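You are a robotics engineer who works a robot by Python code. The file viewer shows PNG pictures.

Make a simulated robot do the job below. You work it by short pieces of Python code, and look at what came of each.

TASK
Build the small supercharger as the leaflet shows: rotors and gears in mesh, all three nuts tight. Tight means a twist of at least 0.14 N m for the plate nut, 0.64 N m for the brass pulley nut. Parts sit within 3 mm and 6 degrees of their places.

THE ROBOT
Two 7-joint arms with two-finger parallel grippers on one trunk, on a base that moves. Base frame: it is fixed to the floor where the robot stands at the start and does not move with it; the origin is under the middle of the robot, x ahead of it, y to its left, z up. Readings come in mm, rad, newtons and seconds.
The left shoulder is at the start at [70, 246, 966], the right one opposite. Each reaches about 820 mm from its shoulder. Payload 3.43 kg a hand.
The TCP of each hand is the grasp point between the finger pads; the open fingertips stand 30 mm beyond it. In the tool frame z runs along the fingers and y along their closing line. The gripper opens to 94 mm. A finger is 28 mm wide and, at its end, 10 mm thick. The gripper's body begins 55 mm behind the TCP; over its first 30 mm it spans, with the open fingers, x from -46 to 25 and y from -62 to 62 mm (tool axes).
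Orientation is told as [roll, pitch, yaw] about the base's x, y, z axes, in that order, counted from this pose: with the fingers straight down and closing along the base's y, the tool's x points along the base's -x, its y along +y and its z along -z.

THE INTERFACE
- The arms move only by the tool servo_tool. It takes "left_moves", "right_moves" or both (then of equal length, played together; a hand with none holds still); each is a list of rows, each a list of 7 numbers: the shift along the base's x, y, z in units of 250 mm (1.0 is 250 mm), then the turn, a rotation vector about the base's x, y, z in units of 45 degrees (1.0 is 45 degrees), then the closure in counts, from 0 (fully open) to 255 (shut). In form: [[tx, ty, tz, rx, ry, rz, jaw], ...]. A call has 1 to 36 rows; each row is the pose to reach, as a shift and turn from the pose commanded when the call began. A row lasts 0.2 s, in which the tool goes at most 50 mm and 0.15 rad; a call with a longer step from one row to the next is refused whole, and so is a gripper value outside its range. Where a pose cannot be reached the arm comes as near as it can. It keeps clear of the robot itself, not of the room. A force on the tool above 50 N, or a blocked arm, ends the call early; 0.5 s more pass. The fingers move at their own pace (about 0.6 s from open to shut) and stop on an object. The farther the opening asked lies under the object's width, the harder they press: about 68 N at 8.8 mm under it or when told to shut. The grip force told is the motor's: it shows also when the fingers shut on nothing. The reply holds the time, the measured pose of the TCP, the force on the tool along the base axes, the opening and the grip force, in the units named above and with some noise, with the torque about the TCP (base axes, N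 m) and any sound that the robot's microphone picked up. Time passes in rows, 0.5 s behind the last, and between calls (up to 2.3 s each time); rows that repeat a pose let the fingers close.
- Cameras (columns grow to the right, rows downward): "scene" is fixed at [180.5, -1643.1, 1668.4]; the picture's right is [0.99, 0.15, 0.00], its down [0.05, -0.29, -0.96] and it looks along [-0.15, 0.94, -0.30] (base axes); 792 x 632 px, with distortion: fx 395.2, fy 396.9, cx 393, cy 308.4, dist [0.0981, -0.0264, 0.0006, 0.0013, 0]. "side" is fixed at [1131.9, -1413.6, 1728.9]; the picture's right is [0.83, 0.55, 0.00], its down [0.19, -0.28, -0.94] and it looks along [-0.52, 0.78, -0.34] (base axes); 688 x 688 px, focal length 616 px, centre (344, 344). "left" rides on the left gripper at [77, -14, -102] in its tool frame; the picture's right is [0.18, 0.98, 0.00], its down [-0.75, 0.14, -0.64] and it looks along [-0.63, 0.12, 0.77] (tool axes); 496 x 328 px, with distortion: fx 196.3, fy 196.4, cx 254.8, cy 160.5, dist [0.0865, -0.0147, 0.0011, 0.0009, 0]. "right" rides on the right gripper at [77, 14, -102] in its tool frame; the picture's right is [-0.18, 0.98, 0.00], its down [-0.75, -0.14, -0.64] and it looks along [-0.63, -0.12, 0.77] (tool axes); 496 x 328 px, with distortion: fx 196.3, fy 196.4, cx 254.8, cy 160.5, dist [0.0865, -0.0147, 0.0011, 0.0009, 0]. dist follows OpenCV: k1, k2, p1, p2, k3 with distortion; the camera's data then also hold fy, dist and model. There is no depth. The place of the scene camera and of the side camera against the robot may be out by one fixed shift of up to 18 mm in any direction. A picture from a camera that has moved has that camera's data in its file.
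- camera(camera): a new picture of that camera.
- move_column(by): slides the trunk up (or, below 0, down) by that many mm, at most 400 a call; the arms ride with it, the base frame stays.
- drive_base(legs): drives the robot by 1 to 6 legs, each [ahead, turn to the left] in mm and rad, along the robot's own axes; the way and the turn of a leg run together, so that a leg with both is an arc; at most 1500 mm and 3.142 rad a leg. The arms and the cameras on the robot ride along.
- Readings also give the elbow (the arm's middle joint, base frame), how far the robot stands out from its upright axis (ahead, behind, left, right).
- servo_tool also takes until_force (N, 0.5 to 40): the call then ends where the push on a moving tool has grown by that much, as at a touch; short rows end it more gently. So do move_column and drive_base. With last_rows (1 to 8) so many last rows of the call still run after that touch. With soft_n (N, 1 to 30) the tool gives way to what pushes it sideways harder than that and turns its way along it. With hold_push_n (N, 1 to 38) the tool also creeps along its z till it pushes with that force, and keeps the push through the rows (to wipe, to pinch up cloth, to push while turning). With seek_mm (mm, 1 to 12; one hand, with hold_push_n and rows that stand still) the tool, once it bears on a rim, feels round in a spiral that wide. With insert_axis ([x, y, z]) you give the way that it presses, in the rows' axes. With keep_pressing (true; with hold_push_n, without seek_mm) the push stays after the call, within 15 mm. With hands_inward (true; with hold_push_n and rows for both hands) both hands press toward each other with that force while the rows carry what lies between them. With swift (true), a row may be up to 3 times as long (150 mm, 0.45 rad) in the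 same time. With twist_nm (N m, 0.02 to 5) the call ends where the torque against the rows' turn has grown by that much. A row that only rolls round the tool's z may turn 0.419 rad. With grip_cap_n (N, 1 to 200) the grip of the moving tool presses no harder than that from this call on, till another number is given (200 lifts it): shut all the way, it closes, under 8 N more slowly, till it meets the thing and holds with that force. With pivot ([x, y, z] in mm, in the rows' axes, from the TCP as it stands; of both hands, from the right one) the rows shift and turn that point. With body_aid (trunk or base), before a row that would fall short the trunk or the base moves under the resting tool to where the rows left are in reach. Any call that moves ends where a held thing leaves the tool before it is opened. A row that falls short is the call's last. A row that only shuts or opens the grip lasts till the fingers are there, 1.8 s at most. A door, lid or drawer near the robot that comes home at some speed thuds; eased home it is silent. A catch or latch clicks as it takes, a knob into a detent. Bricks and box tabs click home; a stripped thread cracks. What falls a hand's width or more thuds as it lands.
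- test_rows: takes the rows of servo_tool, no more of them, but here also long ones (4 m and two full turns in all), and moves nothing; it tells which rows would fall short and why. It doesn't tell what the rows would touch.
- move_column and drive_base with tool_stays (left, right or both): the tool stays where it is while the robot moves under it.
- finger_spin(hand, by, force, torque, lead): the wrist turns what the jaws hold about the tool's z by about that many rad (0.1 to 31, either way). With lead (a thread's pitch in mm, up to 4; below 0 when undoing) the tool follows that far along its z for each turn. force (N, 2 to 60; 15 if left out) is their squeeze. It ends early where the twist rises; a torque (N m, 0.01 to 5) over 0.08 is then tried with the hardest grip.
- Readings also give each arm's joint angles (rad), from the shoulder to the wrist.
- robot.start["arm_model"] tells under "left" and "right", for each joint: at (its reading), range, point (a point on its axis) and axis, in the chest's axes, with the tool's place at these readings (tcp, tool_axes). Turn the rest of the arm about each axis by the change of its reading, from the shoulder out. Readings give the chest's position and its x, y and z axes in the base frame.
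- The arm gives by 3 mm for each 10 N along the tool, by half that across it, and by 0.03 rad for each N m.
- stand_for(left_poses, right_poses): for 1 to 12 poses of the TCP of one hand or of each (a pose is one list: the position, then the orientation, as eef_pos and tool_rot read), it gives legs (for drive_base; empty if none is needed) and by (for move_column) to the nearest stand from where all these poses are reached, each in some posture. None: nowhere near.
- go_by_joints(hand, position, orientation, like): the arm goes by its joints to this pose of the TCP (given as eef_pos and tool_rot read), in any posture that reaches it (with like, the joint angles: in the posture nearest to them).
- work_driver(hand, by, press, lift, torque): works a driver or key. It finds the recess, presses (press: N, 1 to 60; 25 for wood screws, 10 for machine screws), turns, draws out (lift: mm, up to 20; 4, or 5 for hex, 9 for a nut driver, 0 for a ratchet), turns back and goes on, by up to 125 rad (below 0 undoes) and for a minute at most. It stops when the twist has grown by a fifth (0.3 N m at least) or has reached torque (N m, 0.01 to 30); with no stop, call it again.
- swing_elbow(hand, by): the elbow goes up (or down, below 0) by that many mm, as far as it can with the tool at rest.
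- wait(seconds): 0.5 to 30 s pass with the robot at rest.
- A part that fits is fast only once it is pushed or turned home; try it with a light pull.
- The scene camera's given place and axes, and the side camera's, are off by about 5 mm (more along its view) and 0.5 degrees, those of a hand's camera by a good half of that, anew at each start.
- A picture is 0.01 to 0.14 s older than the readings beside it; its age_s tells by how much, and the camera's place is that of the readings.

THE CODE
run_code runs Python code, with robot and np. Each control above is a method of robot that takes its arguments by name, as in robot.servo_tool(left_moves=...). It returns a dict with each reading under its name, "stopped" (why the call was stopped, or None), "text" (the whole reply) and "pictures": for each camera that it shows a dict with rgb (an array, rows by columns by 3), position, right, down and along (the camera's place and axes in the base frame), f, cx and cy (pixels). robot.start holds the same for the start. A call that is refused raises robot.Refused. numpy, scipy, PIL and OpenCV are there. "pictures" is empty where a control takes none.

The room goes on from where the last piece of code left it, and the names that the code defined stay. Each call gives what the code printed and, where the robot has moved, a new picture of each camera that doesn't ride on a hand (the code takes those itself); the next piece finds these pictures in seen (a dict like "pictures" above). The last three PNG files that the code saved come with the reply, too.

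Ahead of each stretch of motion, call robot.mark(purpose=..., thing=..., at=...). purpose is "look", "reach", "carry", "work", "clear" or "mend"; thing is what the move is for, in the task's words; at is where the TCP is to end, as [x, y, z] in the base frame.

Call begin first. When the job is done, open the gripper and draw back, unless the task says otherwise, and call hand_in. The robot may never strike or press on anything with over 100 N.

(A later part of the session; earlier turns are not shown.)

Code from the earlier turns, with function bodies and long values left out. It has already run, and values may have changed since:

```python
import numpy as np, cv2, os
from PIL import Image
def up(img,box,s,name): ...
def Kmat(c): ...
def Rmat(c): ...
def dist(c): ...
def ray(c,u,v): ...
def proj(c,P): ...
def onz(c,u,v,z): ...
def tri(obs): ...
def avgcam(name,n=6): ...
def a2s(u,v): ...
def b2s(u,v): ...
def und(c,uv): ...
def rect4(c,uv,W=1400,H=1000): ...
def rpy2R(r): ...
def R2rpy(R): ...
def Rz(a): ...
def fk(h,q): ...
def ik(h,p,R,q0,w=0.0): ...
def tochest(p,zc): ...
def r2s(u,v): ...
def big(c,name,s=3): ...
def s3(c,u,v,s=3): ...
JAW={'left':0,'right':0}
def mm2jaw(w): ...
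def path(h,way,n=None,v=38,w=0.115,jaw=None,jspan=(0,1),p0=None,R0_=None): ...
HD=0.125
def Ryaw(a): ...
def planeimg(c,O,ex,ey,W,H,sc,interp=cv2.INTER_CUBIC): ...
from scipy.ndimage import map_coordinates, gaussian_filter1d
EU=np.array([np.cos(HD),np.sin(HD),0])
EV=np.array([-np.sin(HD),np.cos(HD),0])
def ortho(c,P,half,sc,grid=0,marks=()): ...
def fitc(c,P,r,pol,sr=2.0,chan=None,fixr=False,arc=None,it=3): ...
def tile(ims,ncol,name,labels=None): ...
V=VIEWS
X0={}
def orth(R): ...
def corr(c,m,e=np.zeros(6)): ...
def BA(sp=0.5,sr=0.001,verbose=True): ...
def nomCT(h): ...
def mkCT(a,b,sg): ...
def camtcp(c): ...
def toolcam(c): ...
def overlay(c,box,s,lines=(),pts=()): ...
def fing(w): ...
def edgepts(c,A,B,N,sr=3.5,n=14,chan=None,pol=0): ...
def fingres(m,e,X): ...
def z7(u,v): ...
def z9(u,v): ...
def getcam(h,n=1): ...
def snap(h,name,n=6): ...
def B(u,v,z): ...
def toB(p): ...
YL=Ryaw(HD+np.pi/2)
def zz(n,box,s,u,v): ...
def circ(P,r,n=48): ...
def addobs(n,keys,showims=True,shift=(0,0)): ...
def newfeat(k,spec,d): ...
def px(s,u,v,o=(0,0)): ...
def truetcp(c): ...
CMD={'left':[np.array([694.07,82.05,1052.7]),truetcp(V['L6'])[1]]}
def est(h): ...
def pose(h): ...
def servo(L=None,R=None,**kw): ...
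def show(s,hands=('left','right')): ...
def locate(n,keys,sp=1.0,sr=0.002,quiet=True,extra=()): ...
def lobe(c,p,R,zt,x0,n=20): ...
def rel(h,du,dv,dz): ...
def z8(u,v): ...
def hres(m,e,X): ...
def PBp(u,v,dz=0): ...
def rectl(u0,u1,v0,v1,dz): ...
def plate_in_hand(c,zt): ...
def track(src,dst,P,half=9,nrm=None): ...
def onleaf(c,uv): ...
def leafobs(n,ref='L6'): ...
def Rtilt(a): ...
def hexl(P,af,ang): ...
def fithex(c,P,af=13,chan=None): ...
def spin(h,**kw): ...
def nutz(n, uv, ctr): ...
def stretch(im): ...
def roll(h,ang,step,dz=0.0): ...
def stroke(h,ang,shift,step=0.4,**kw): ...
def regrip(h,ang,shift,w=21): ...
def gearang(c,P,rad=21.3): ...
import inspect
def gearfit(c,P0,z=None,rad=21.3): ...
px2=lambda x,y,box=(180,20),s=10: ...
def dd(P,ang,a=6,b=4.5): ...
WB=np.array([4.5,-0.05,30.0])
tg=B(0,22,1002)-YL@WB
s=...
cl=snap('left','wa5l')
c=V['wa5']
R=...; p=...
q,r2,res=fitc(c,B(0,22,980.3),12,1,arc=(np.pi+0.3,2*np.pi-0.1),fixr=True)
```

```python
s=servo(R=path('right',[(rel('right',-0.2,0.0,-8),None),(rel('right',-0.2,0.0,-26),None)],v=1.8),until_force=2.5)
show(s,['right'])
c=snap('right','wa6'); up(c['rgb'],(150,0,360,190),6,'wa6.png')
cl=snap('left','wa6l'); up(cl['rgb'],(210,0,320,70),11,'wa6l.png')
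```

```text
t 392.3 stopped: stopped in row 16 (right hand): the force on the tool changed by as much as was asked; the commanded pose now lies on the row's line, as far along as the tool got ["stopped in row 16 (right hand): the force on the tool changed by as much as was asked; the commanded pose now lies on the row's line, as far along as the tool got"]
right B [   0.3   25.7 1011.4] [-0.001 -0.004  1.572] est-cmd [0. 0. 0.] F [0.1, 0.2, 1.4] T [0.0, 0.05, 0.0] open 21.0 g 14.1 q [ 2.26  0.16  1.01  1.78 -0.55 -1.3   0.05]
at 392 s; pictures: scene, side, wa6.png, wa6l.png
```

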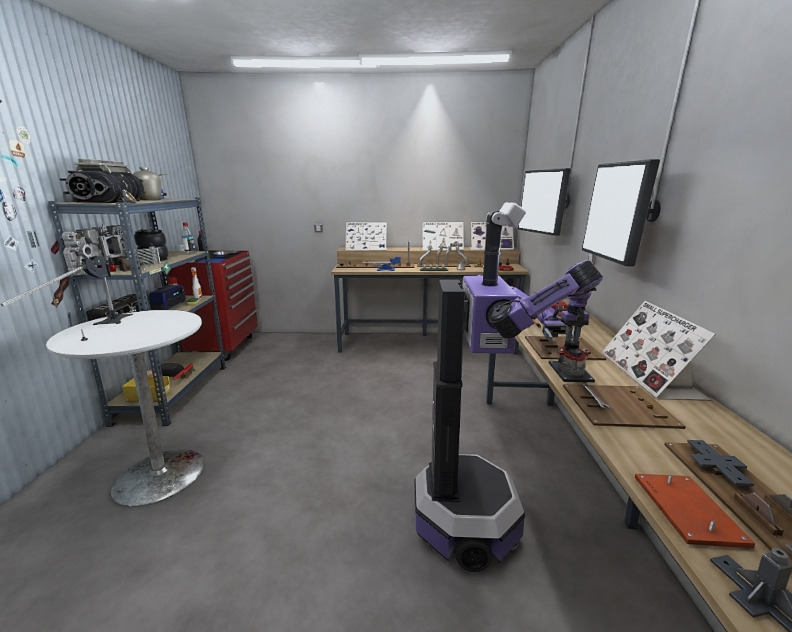

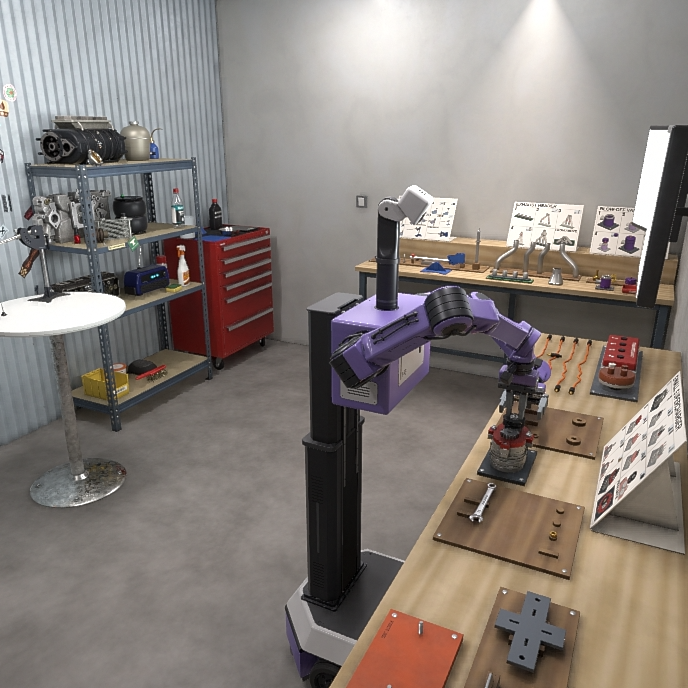

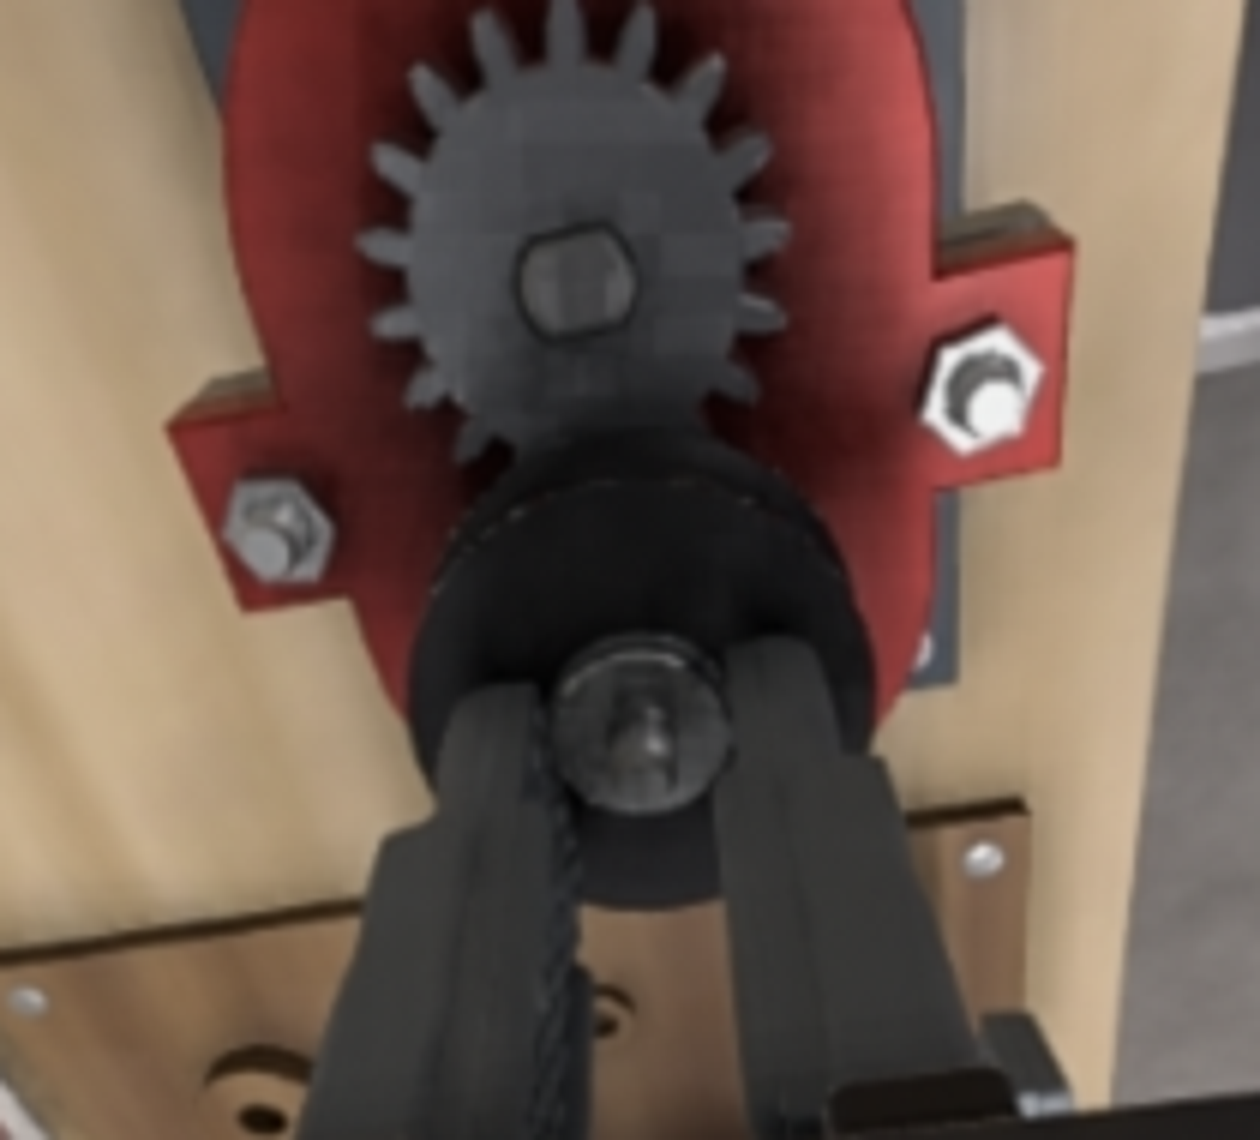

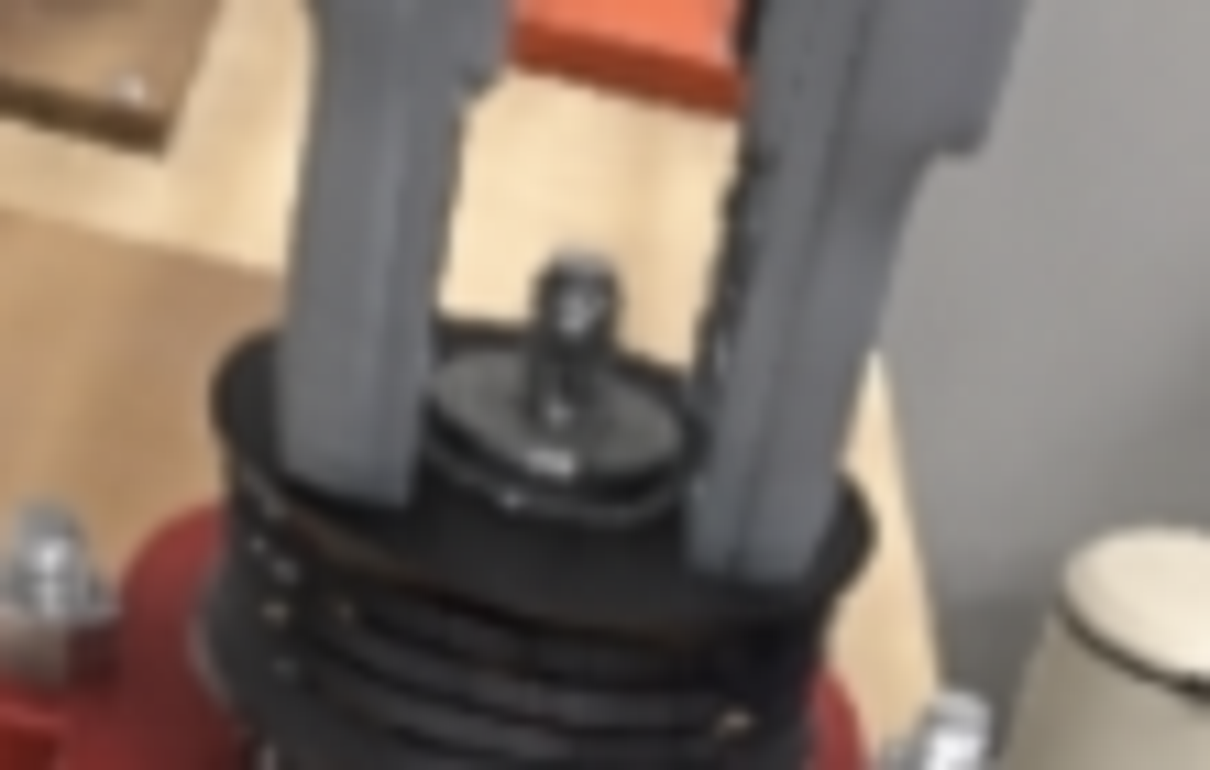

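```python
robot.mark(purpose='clear',thing='washer',at=[float(x) for x in B(0,26,1033)])
jo=mm2jaw(28)
s=servo(R=[[0.,0,0,0,0,0,jo]]+path('right',[(rel('right',0,0,22),None)],v=10,jaw=jo,jspan=(-1,0)))
show(s,['right'])
robot.mark(purpose='reach',thing='brass nut',at=[float(x) for x in B(158.9,-289.3,899.5)])
# hex flats: yaw HD-0.03 (+k*60 deg)
YN=Ryaw(HD-0.03+2*np.pi/3)
print(robot.test_rows(right_moves=path('right',[(B(8,-10,1040),YL),(B(80,-150,1018),Ryaw(HD+1.8)),(B(154,-280,955),YN),(B(158.9,-289.3,899),YN)],v=33))['text'][:600])
```

```text
t 394.0 stopped: None []
right B [   0.1   26.9 1034.1] [-0.001 -0.004  1.572] est-cmd [-0.2  1.1  0.7] F [-0.2, 0.7, 0.0] T [-0.01, -0.01, 0.02] open 28.2 g 0.0 q [ 2.3   0.17  1.03  1.77 -0.5  -1.35  0.04]
every row is in reach
at 394 s; pictures: scene, side
```

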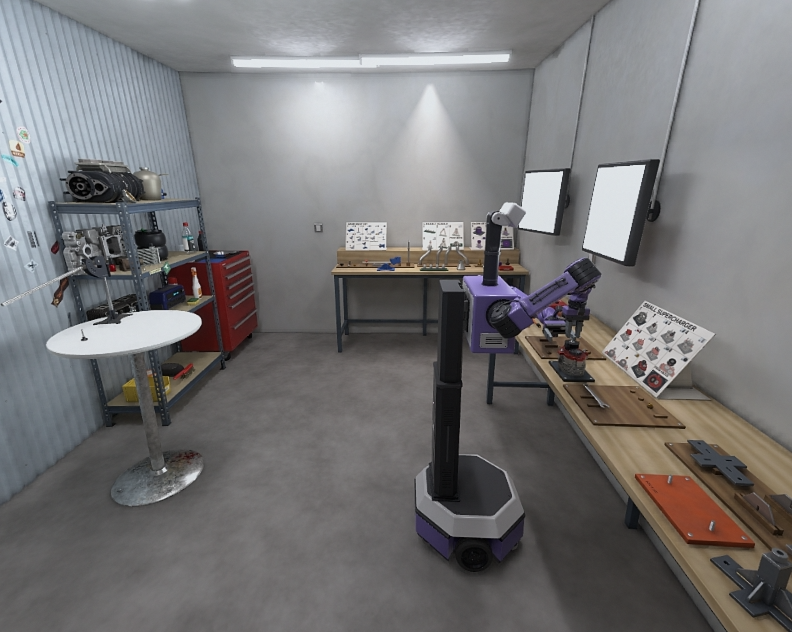

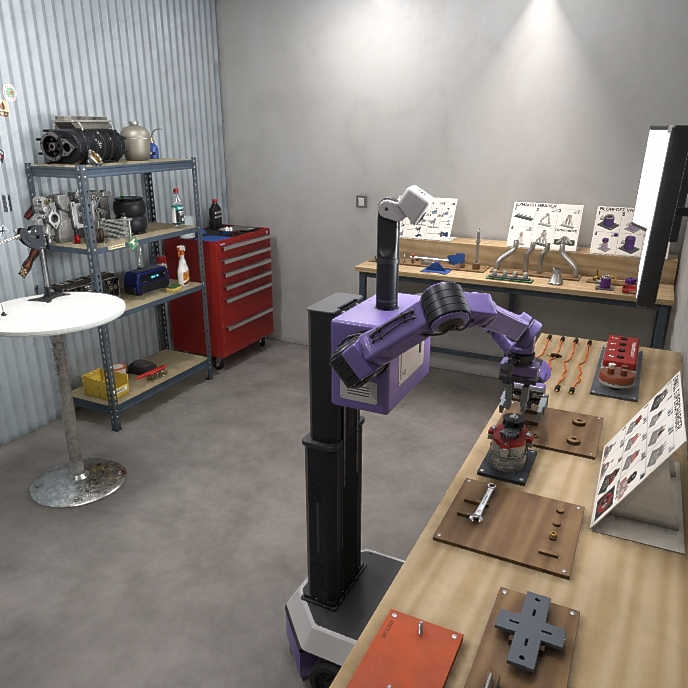

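```python
N=X0['brass']
tile([ortho(V[n],N,14,22,grid=2) for n in ['r0','wa1','wa2']],3,'o.png')
cl=snap('left','wa7l'); up(cl['rgb'],(190,0,320,120),8,'wa7l.png')
```

```text
at 394 s; pictures: o.png, wa7l.png
```

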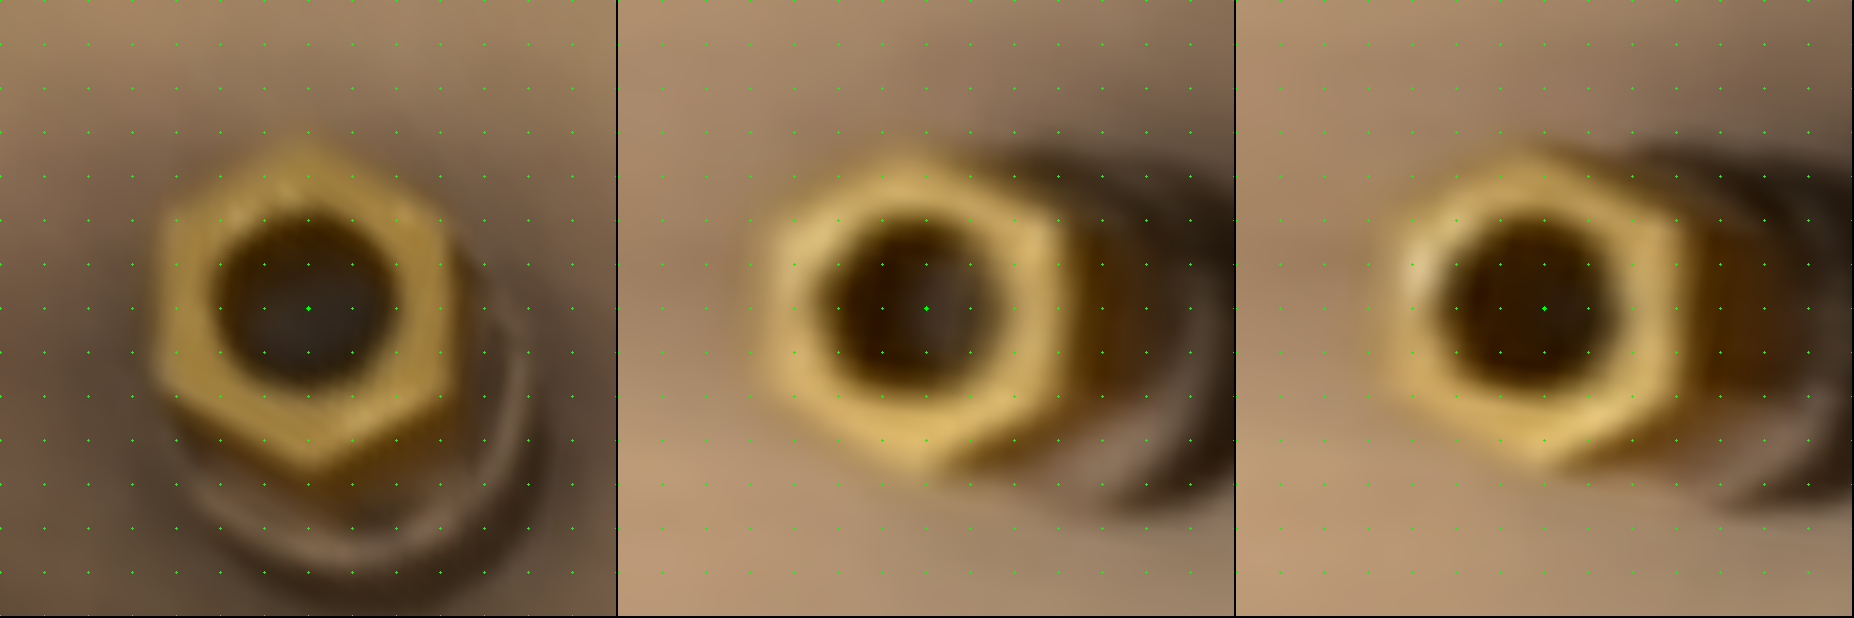

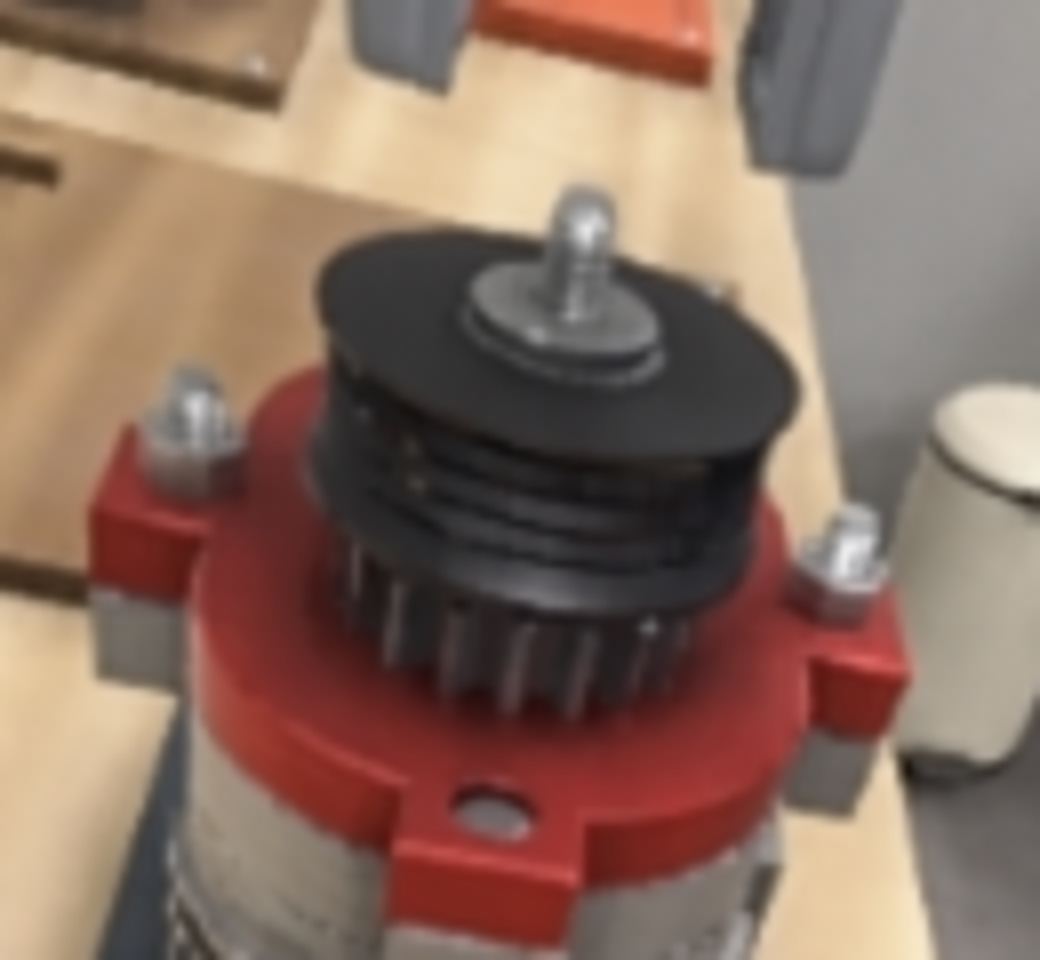

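```python
YN=Ryaw(HD-0.015+2*np.pi/3)
s=servo(R=path('right',[(B(8,-10,1040),YL),(B(80,-150,1018),Ryaw(HD+1.8)),(B(154,-280,955),YN),(B(158.9,-289.3,918),YN)],v=33,jaw=mm2jaw(24),jspan=(0.4,0.7)))
show(s,['right'])
c=snap('right','br1'); up(c['rgb'],(130,10,370,190),5,'br1.png')
p,R=locate('br1',['brass','tR_fR'])
print(np.array([158.9,-289.3,899.2])-toB(p))
```

```text
t 397.8 stopped: None []
right B [ 159.  -289.5  918.8] [-0.006 -0.     2.074] est-cmd [ 0.1 -0.2  0.8] F [0.1, 0.1, 0.8] T [0.04, 0.0, -0.02] open 25.2 g 0.0 q [ 1.9   0.76  0.92  1.41 -0.84 -1.42 -1.16]
br1 TCP B [ 158.63 -289.81  918.84] [-0.0056  0.0005  2.0744] vs cmd [-0.27 -0.51  0.84] [('brass', 4.3, [0.1, -0.0]), ('tR_fR', 4.5, [-0.0, -0.0])]
[  0.27022271   0.51085564 -19.63776287]
at 398 s; pictures: scene, side, br1.png
```

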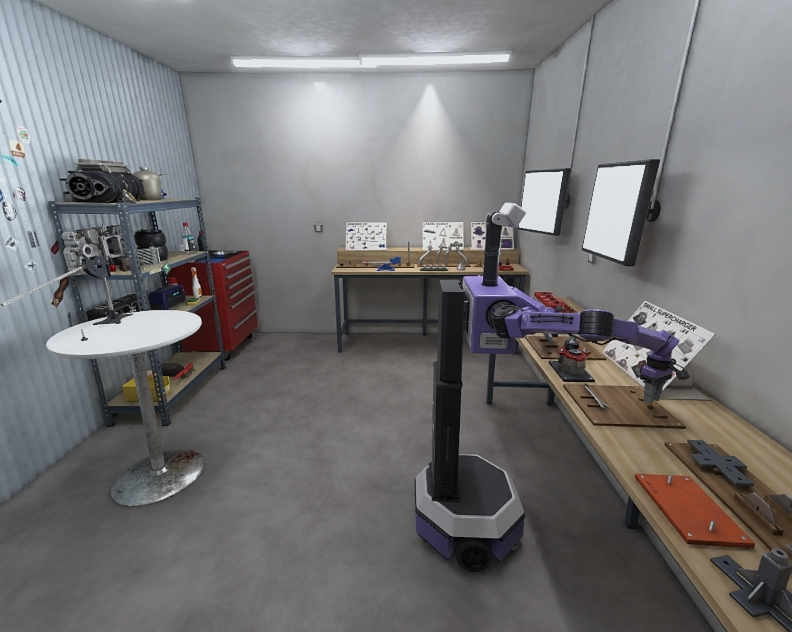

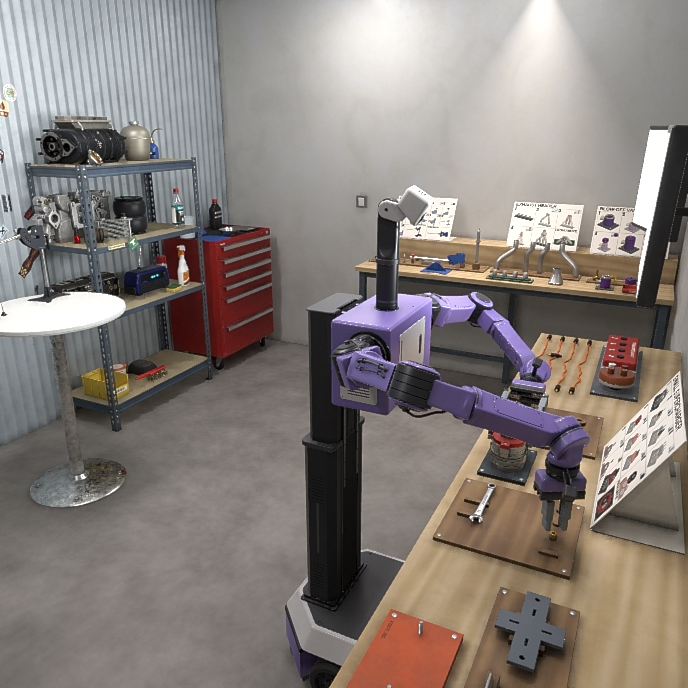

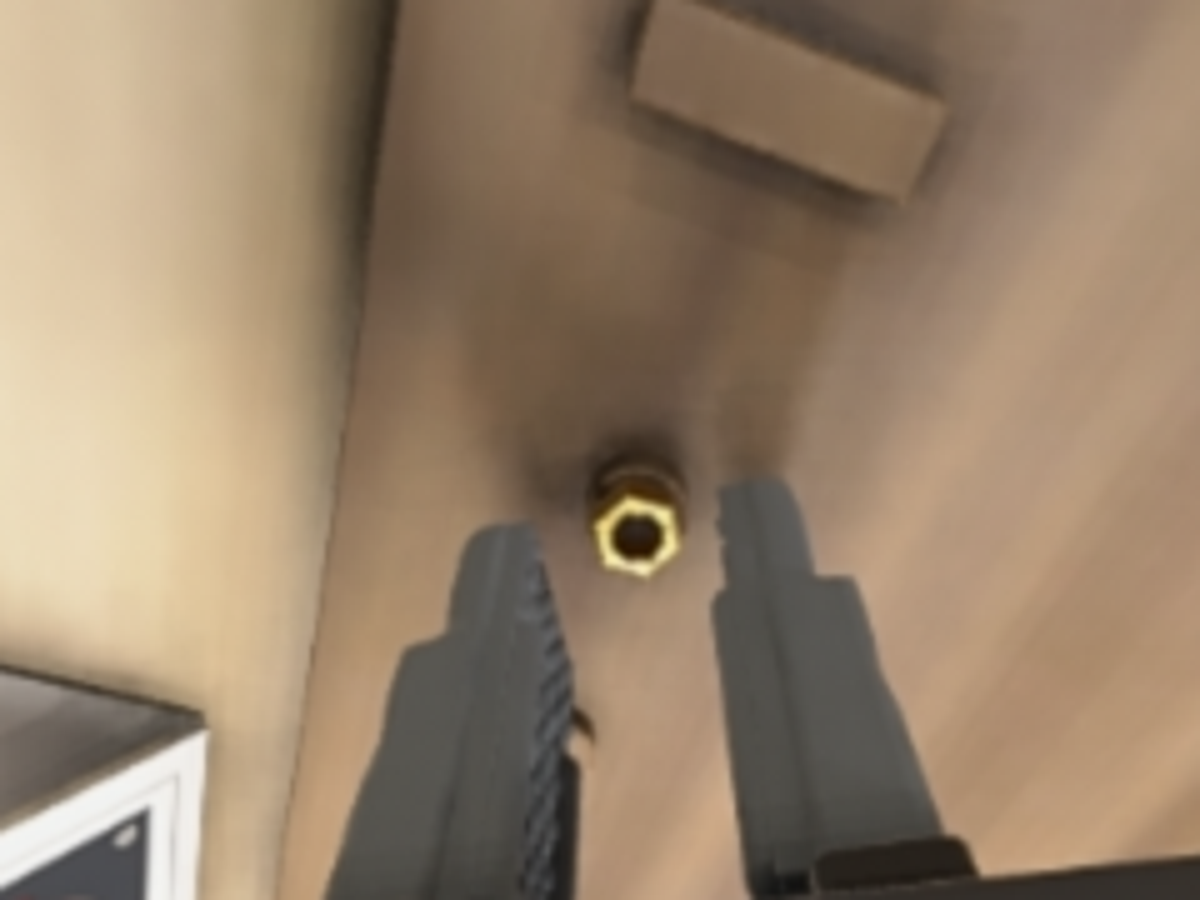

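```python
s=servo(R=path('right',[(rel('right',0.3,0.5,-19.6),None)],v=4),until_force=3)
show(s,['right'])
c=snap('right','br2'); p,R=locate('br2',['brass','tR_fR'])
print(R.T@(X0['brass']-p))
if not s['stopped'] and abs(p[2]-899.2)<1.3 and abs((R.T@(X0['brass']-p))[0])<1.5:
    s=servo(R=[[0.,0,0,0,0,0,255.]],grip_cap_n=200); show(s,['right'])
c=snap('right','br3'); up(c['rgb'],(220,90,300,160),14,'br3.png')
```

```text
t 399.6 stopped: None []
right B [ 158.6 -287.5  898.4] [-0.006  0.     2.074] est-cmd [-0.6  1.3  0. ] F [-0.1, 0.3, -0.4] T [-0.01, 0.0, -0.01] open 24.7 g 0.1 q [ 1.87  0.74  0.9   1.4  -0.87 -1.37 -1.17]
br2 TCP B [ 157.17 -286.75  896.11] [-0.0049  0.0009  2.07  ] vs cmd [-2.03  2.05 -2.29] [('brass', 4.3, [-1.2, -0.1]), ('tR_fR', 4.4, [0.4, 0.0])]
[ 3.01246319 -0.21327712 22.54460324]
at 400 s; pictures: scene, side, br3.png
```

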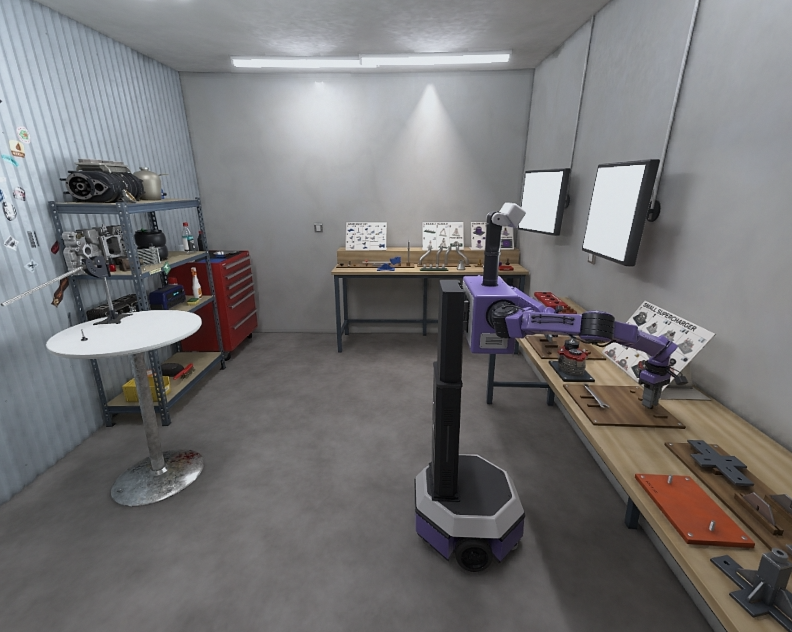

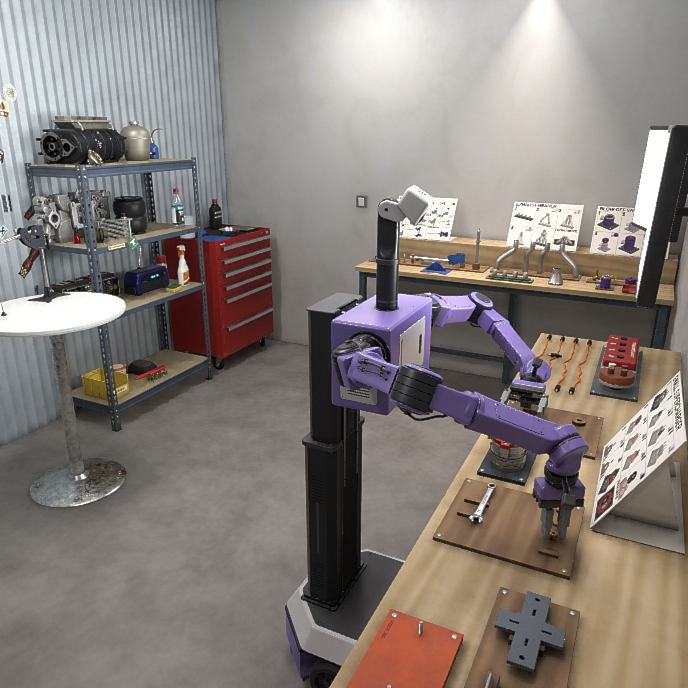

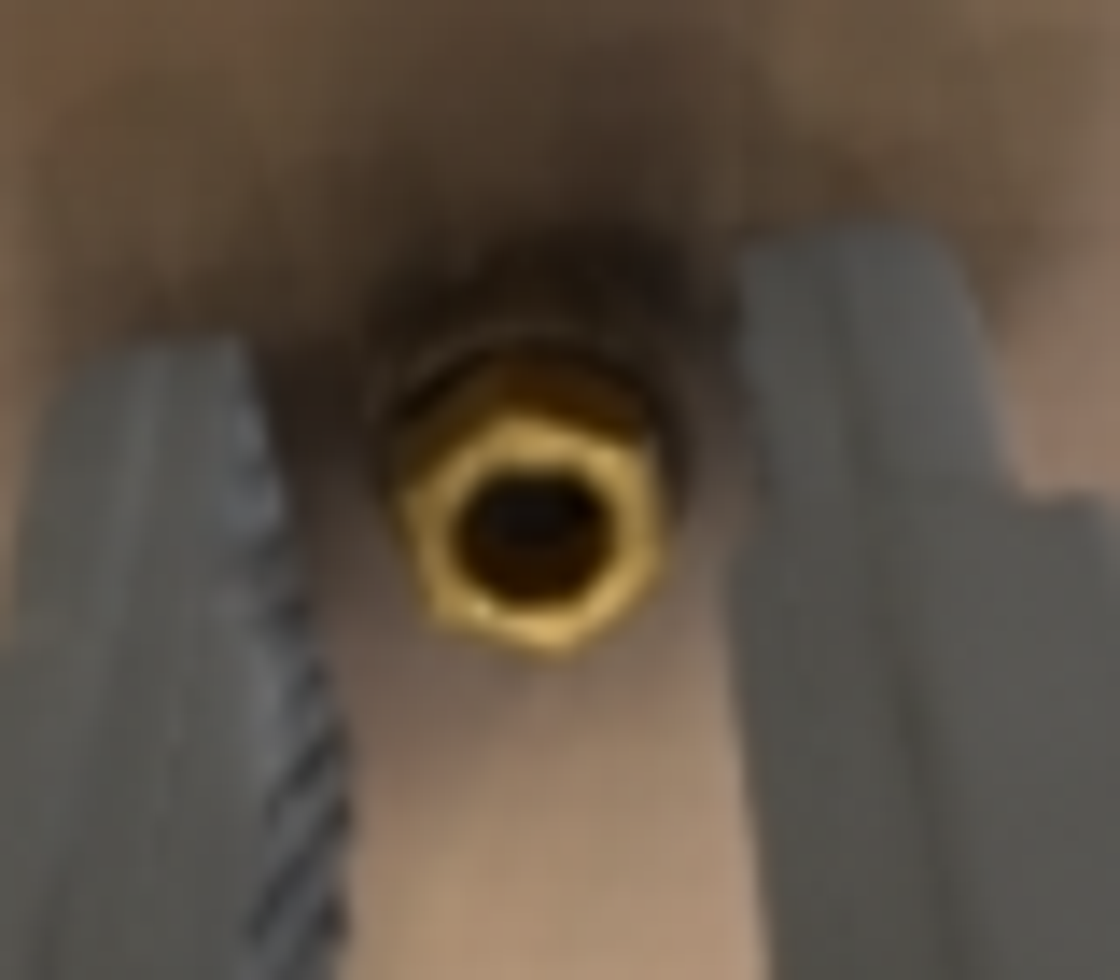

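```python
c=V['br3']; t=toolcam(c); p,R=truetcp(c)
q,r2,res=fitc(c,p+R@np.array([1.5,0,24.3]),4.2,-1); uv=proj(c,q)[0]; print(uv,r2)
for z in (22.5,23.5,24.5,25.5): 
    print(z,R.T@(onz(c,uv[0],uv[1],p[2]-z)-p))
print('cam tcp',toB(c['tp']),'eef',toB(np.array(c['s']['right_eef_pos'])), 'truetcp',toB(p))
print(proj(c,X0['tR_fR']), proj(V['br1'],X0['tR_fR']))
ims=[ortho(V[n],B(160,-320,867),(50,45),9,grid=10) for n in ['wa1','br3']]
tile(ims,2,'o.png'); big(c,'b.png',3)
```

```text
[257.6719471  128.02045985] 4.342662166375107
22.5 [ 2.78565393  0.6206613  22.50102429]
23.5 [ 2.20032372  0.52541526 23.50070798]
24.5 [ 1.61499352  0.43016923 24.50039167]
25.5 [ 1.02966331  0.33492319 25.50007536]
cam tcp [ 158.00404541 -287.76987059  897.5687778 ] eef [ 159.25048553 -287.19066279  899.3       ] truetcp [ 158.00404541 -287.76987059  897.5687778 ]
[[ 245.75293252 -126.52410719]] [[ 247.54999208 -100.481456  ]]
at 400 s; pictures: o.png, b.png
```

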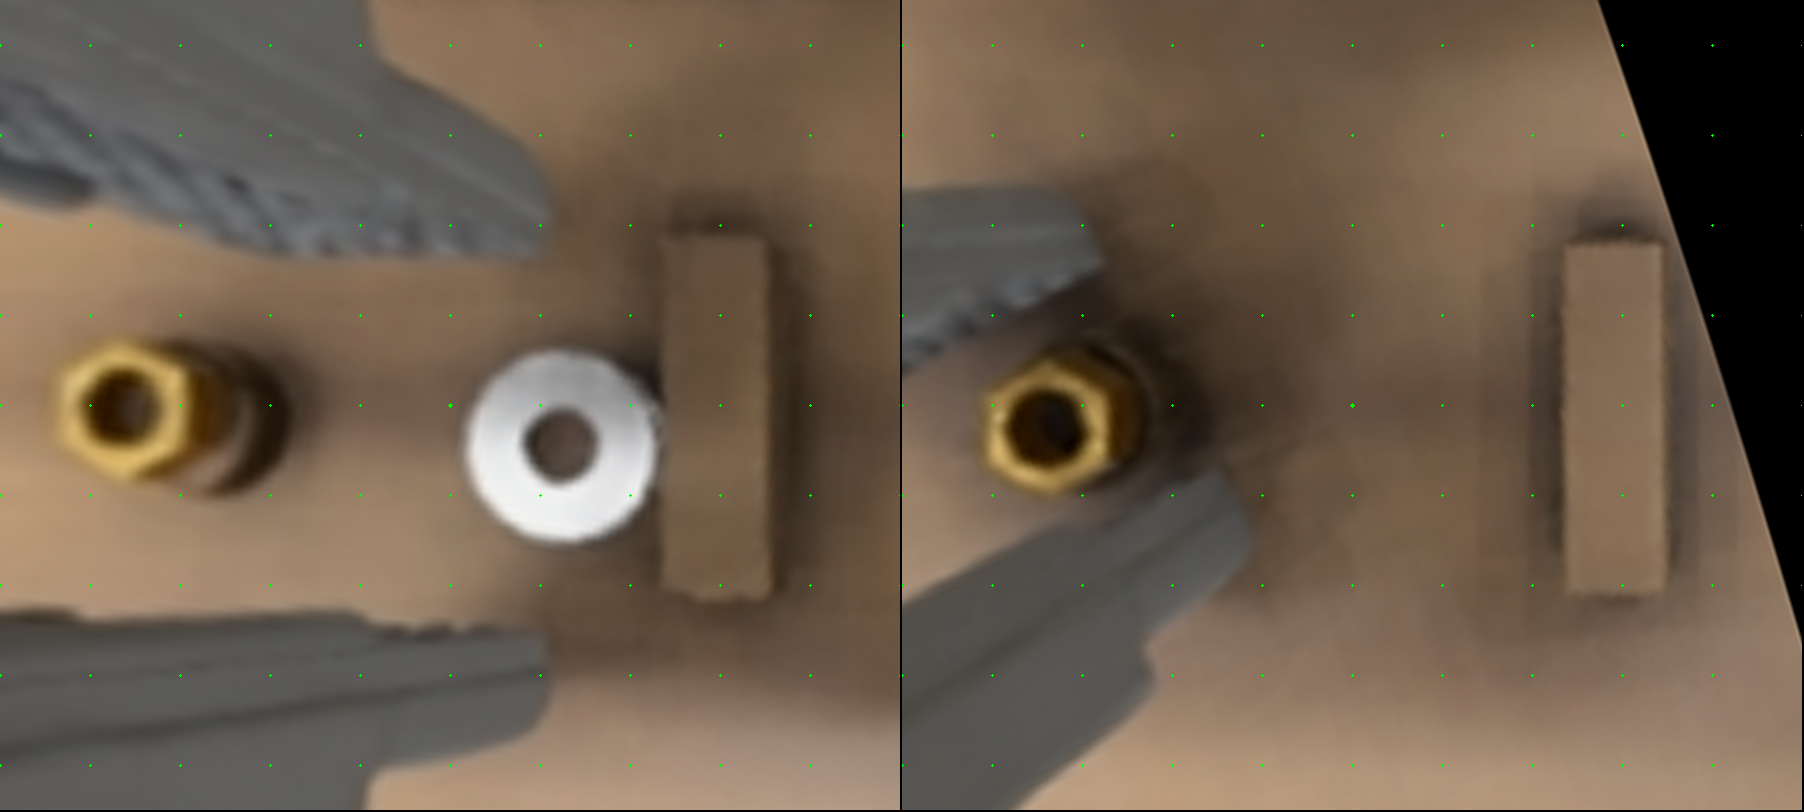

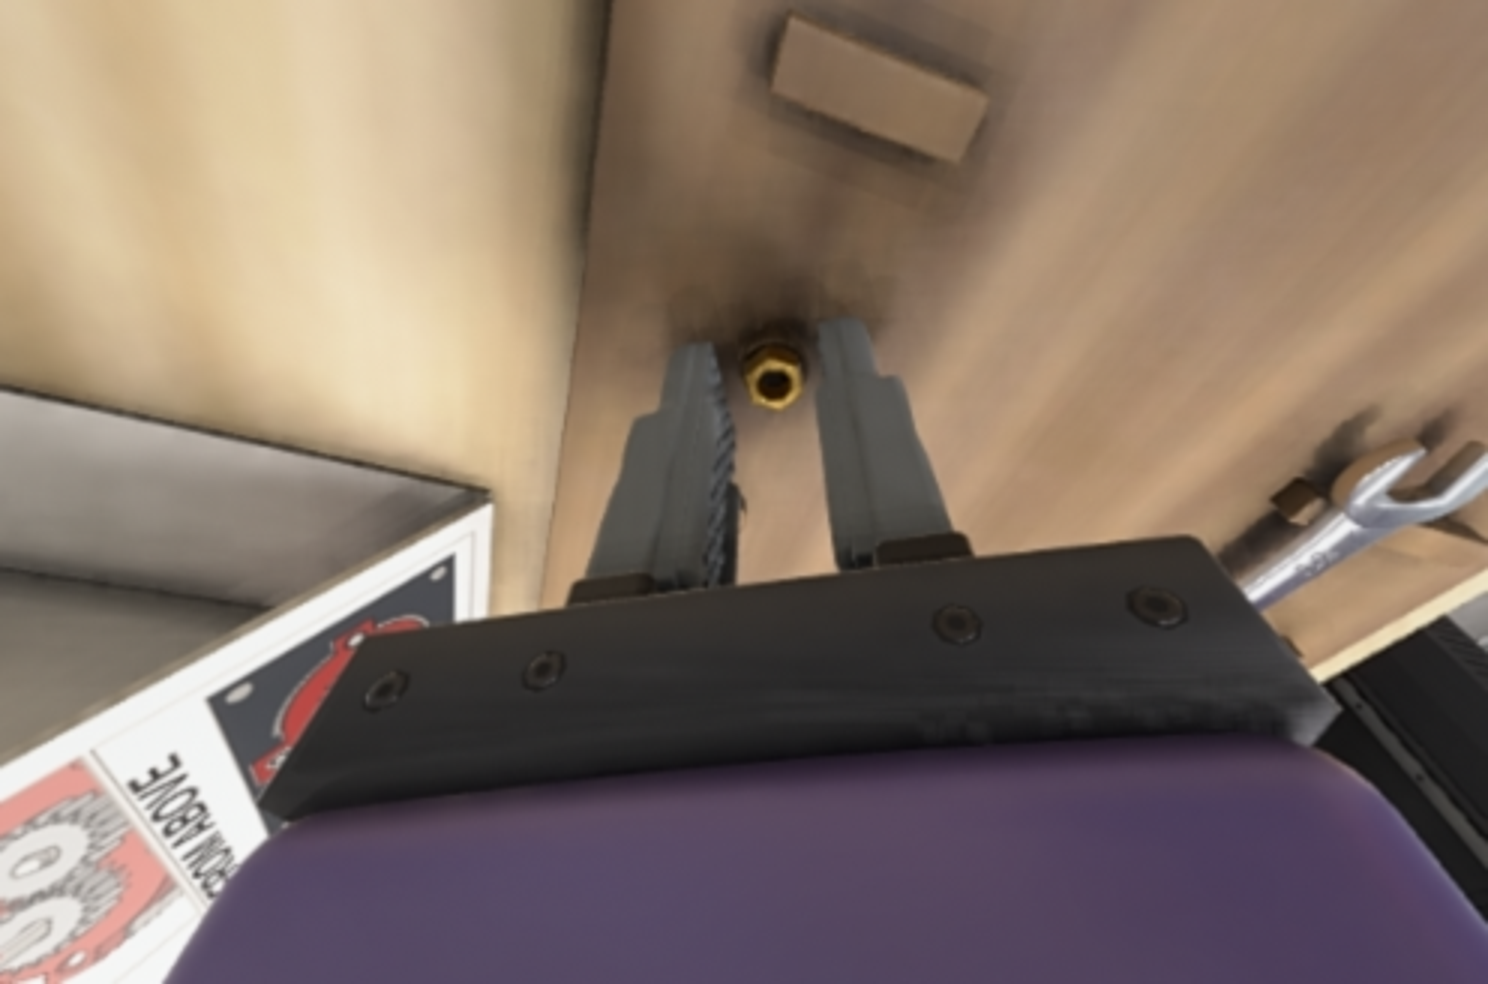

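```python
def edgefit(c,P0,P1,nrm,sr=2.0,pol=0):
    g=c['rgb'].astype(float).mean(2); ts=np.linspace(0.2,0.8,25); rs=np.arange(-sr,sr+1e-6,0.05)
    X=(P0[None,None]+(P1-P0)[None,None]*ts[:,None,None]+nrm[None,None]*rs[None,:,None])
    uv=proj(c,X.reshape(-1,3)); I=map_coordinates(g,[uv[:,1],uv[:,0]],order=3).reshape(len(ts),-1).mean(0)
    G=gaussian_filter1d(I,4,order=1,mode='nearest'); G=np.abs(G) if pol==0 else -pol*G
    return rs[G.argmax()]
for n in ['wa1','wa2','wa3','br1','br3']:
    c=V[n]; p,R=truetcp(c); z=867
    uf=178.5+edgefit(c,B(178.5,-344,z),B(178.5,-355,z),EU,pol=1); un=138.7-edgefit(c,B(138.7,-344,z),B(138.7,-355,z),-EU,pol=1)
    vl=-343.7+edgefit(c,B(139,-343.7,z),B(178,-343.7,z),EV); vr=-355.2-edgefit(c,B(139,-355.2,z),B(178,-355.2,z),-EV,pol=1)
    q,r2,res=fitc(c,X0['brass'],4.2,-1)
    L=uf-un; h=(c['position'][2]-z)*40/L
    print(n,'tcp',toB(p).round(2),'fence',round(uf,2),round(un,2),round(vl,2),round(vr,2),'L',round(L,2),'tcp above fence if 40:',round(h-(c['position'][2]-p[2]),2),'nut',toB(q).round(2))
```

```text
wa1 tcp [ 153.84 -326.69  916.69] fence 178.8 138.5 -342.2 -355.25 L 40.3 tcp above fence if 40: 48.57 nut [ 158.94 -288.67  873.57]
wa2 tcp [ 157.2  -326.36  891.16] fence 178.95 138.7 -342.25 -355.45 L 40.25 tcp above fence if 40: 23.39 nut [ 159.   -288.55  873.57]
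wa3 tcp [ 157.12 -325.46  888.89] fence 178.8 139.05 -343.95 -355.6 L 39.75 tcp above fence if 40: 22.66 nut [ 159.18 -290.1   873.57]
br1 tcp [ 158.63 -289.81  918.84] fence 178.4 139.25 -343.35 -354.5 L 39.15 tcp above fence if 40: 55.15 nut [ 158.97 -289.24  873.57]
br3 tcp [ 158.   -287.77  897.57] fence 177.9 139.05 -343.5 -354.5 L 38.85 tcp above fence if 40: 34.45 nut [ 158.64 -289.63  873.57]
at 400 s; pictures: none, as the robot has not moved
```

```python
R=pose('right')[1]; d=R@np.array([1.3,0.3,-0.6])
s=servo(R=[[*map(float,d/250),0,0,0,JAW['right']],[*map(float,d/250),0,0,0,JAW['right']],[*map(float,d/250),0,0,0,255.]],grip_cap_n=200); show(s,['right'])
c=snap('right','br4'); up(c['rgb'],(220,90,300,160),14,'br4.png')
p,R=truetcp(c)
q,r2,res=fitc(c,p+R@np.array([0,0,25.3]),4.2,-1); print(R.T@(q-p),r2)
# left hand against the housing
cl=snap('left','l1')
L=[circ(B(0,64,945.5),5.25),circ(B(0,22,980.8),28.8),circ(B(0,22,983.6),11),circ(B(46,0,958.8),3),circ(B(-46,0,958.8),3),circ(B(0,22,994),3)]
Image.fromarray(overlay(cl,(190,10,320,120),11,L)).save('ov.png')
```

```text
t 400.5 stopped: None []
right B [ 158.9 -290.6  898.7] [-0.006 -0.001  2.074] est-cmd [-0.6 -0.5 -0.3] F [0.2, 0.6, -0.3] T [0.0, -0.03, 0.01] open 11.7 g 68.1 q [ 1.87  0.75  0.9   1.4  -0.87 -1.37 -1.18]
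[ 0.16774838  0.13517654 25.29928824] 4.396433174399902
at 401 s; pictures: scene, side, br4.png, ov.png
```

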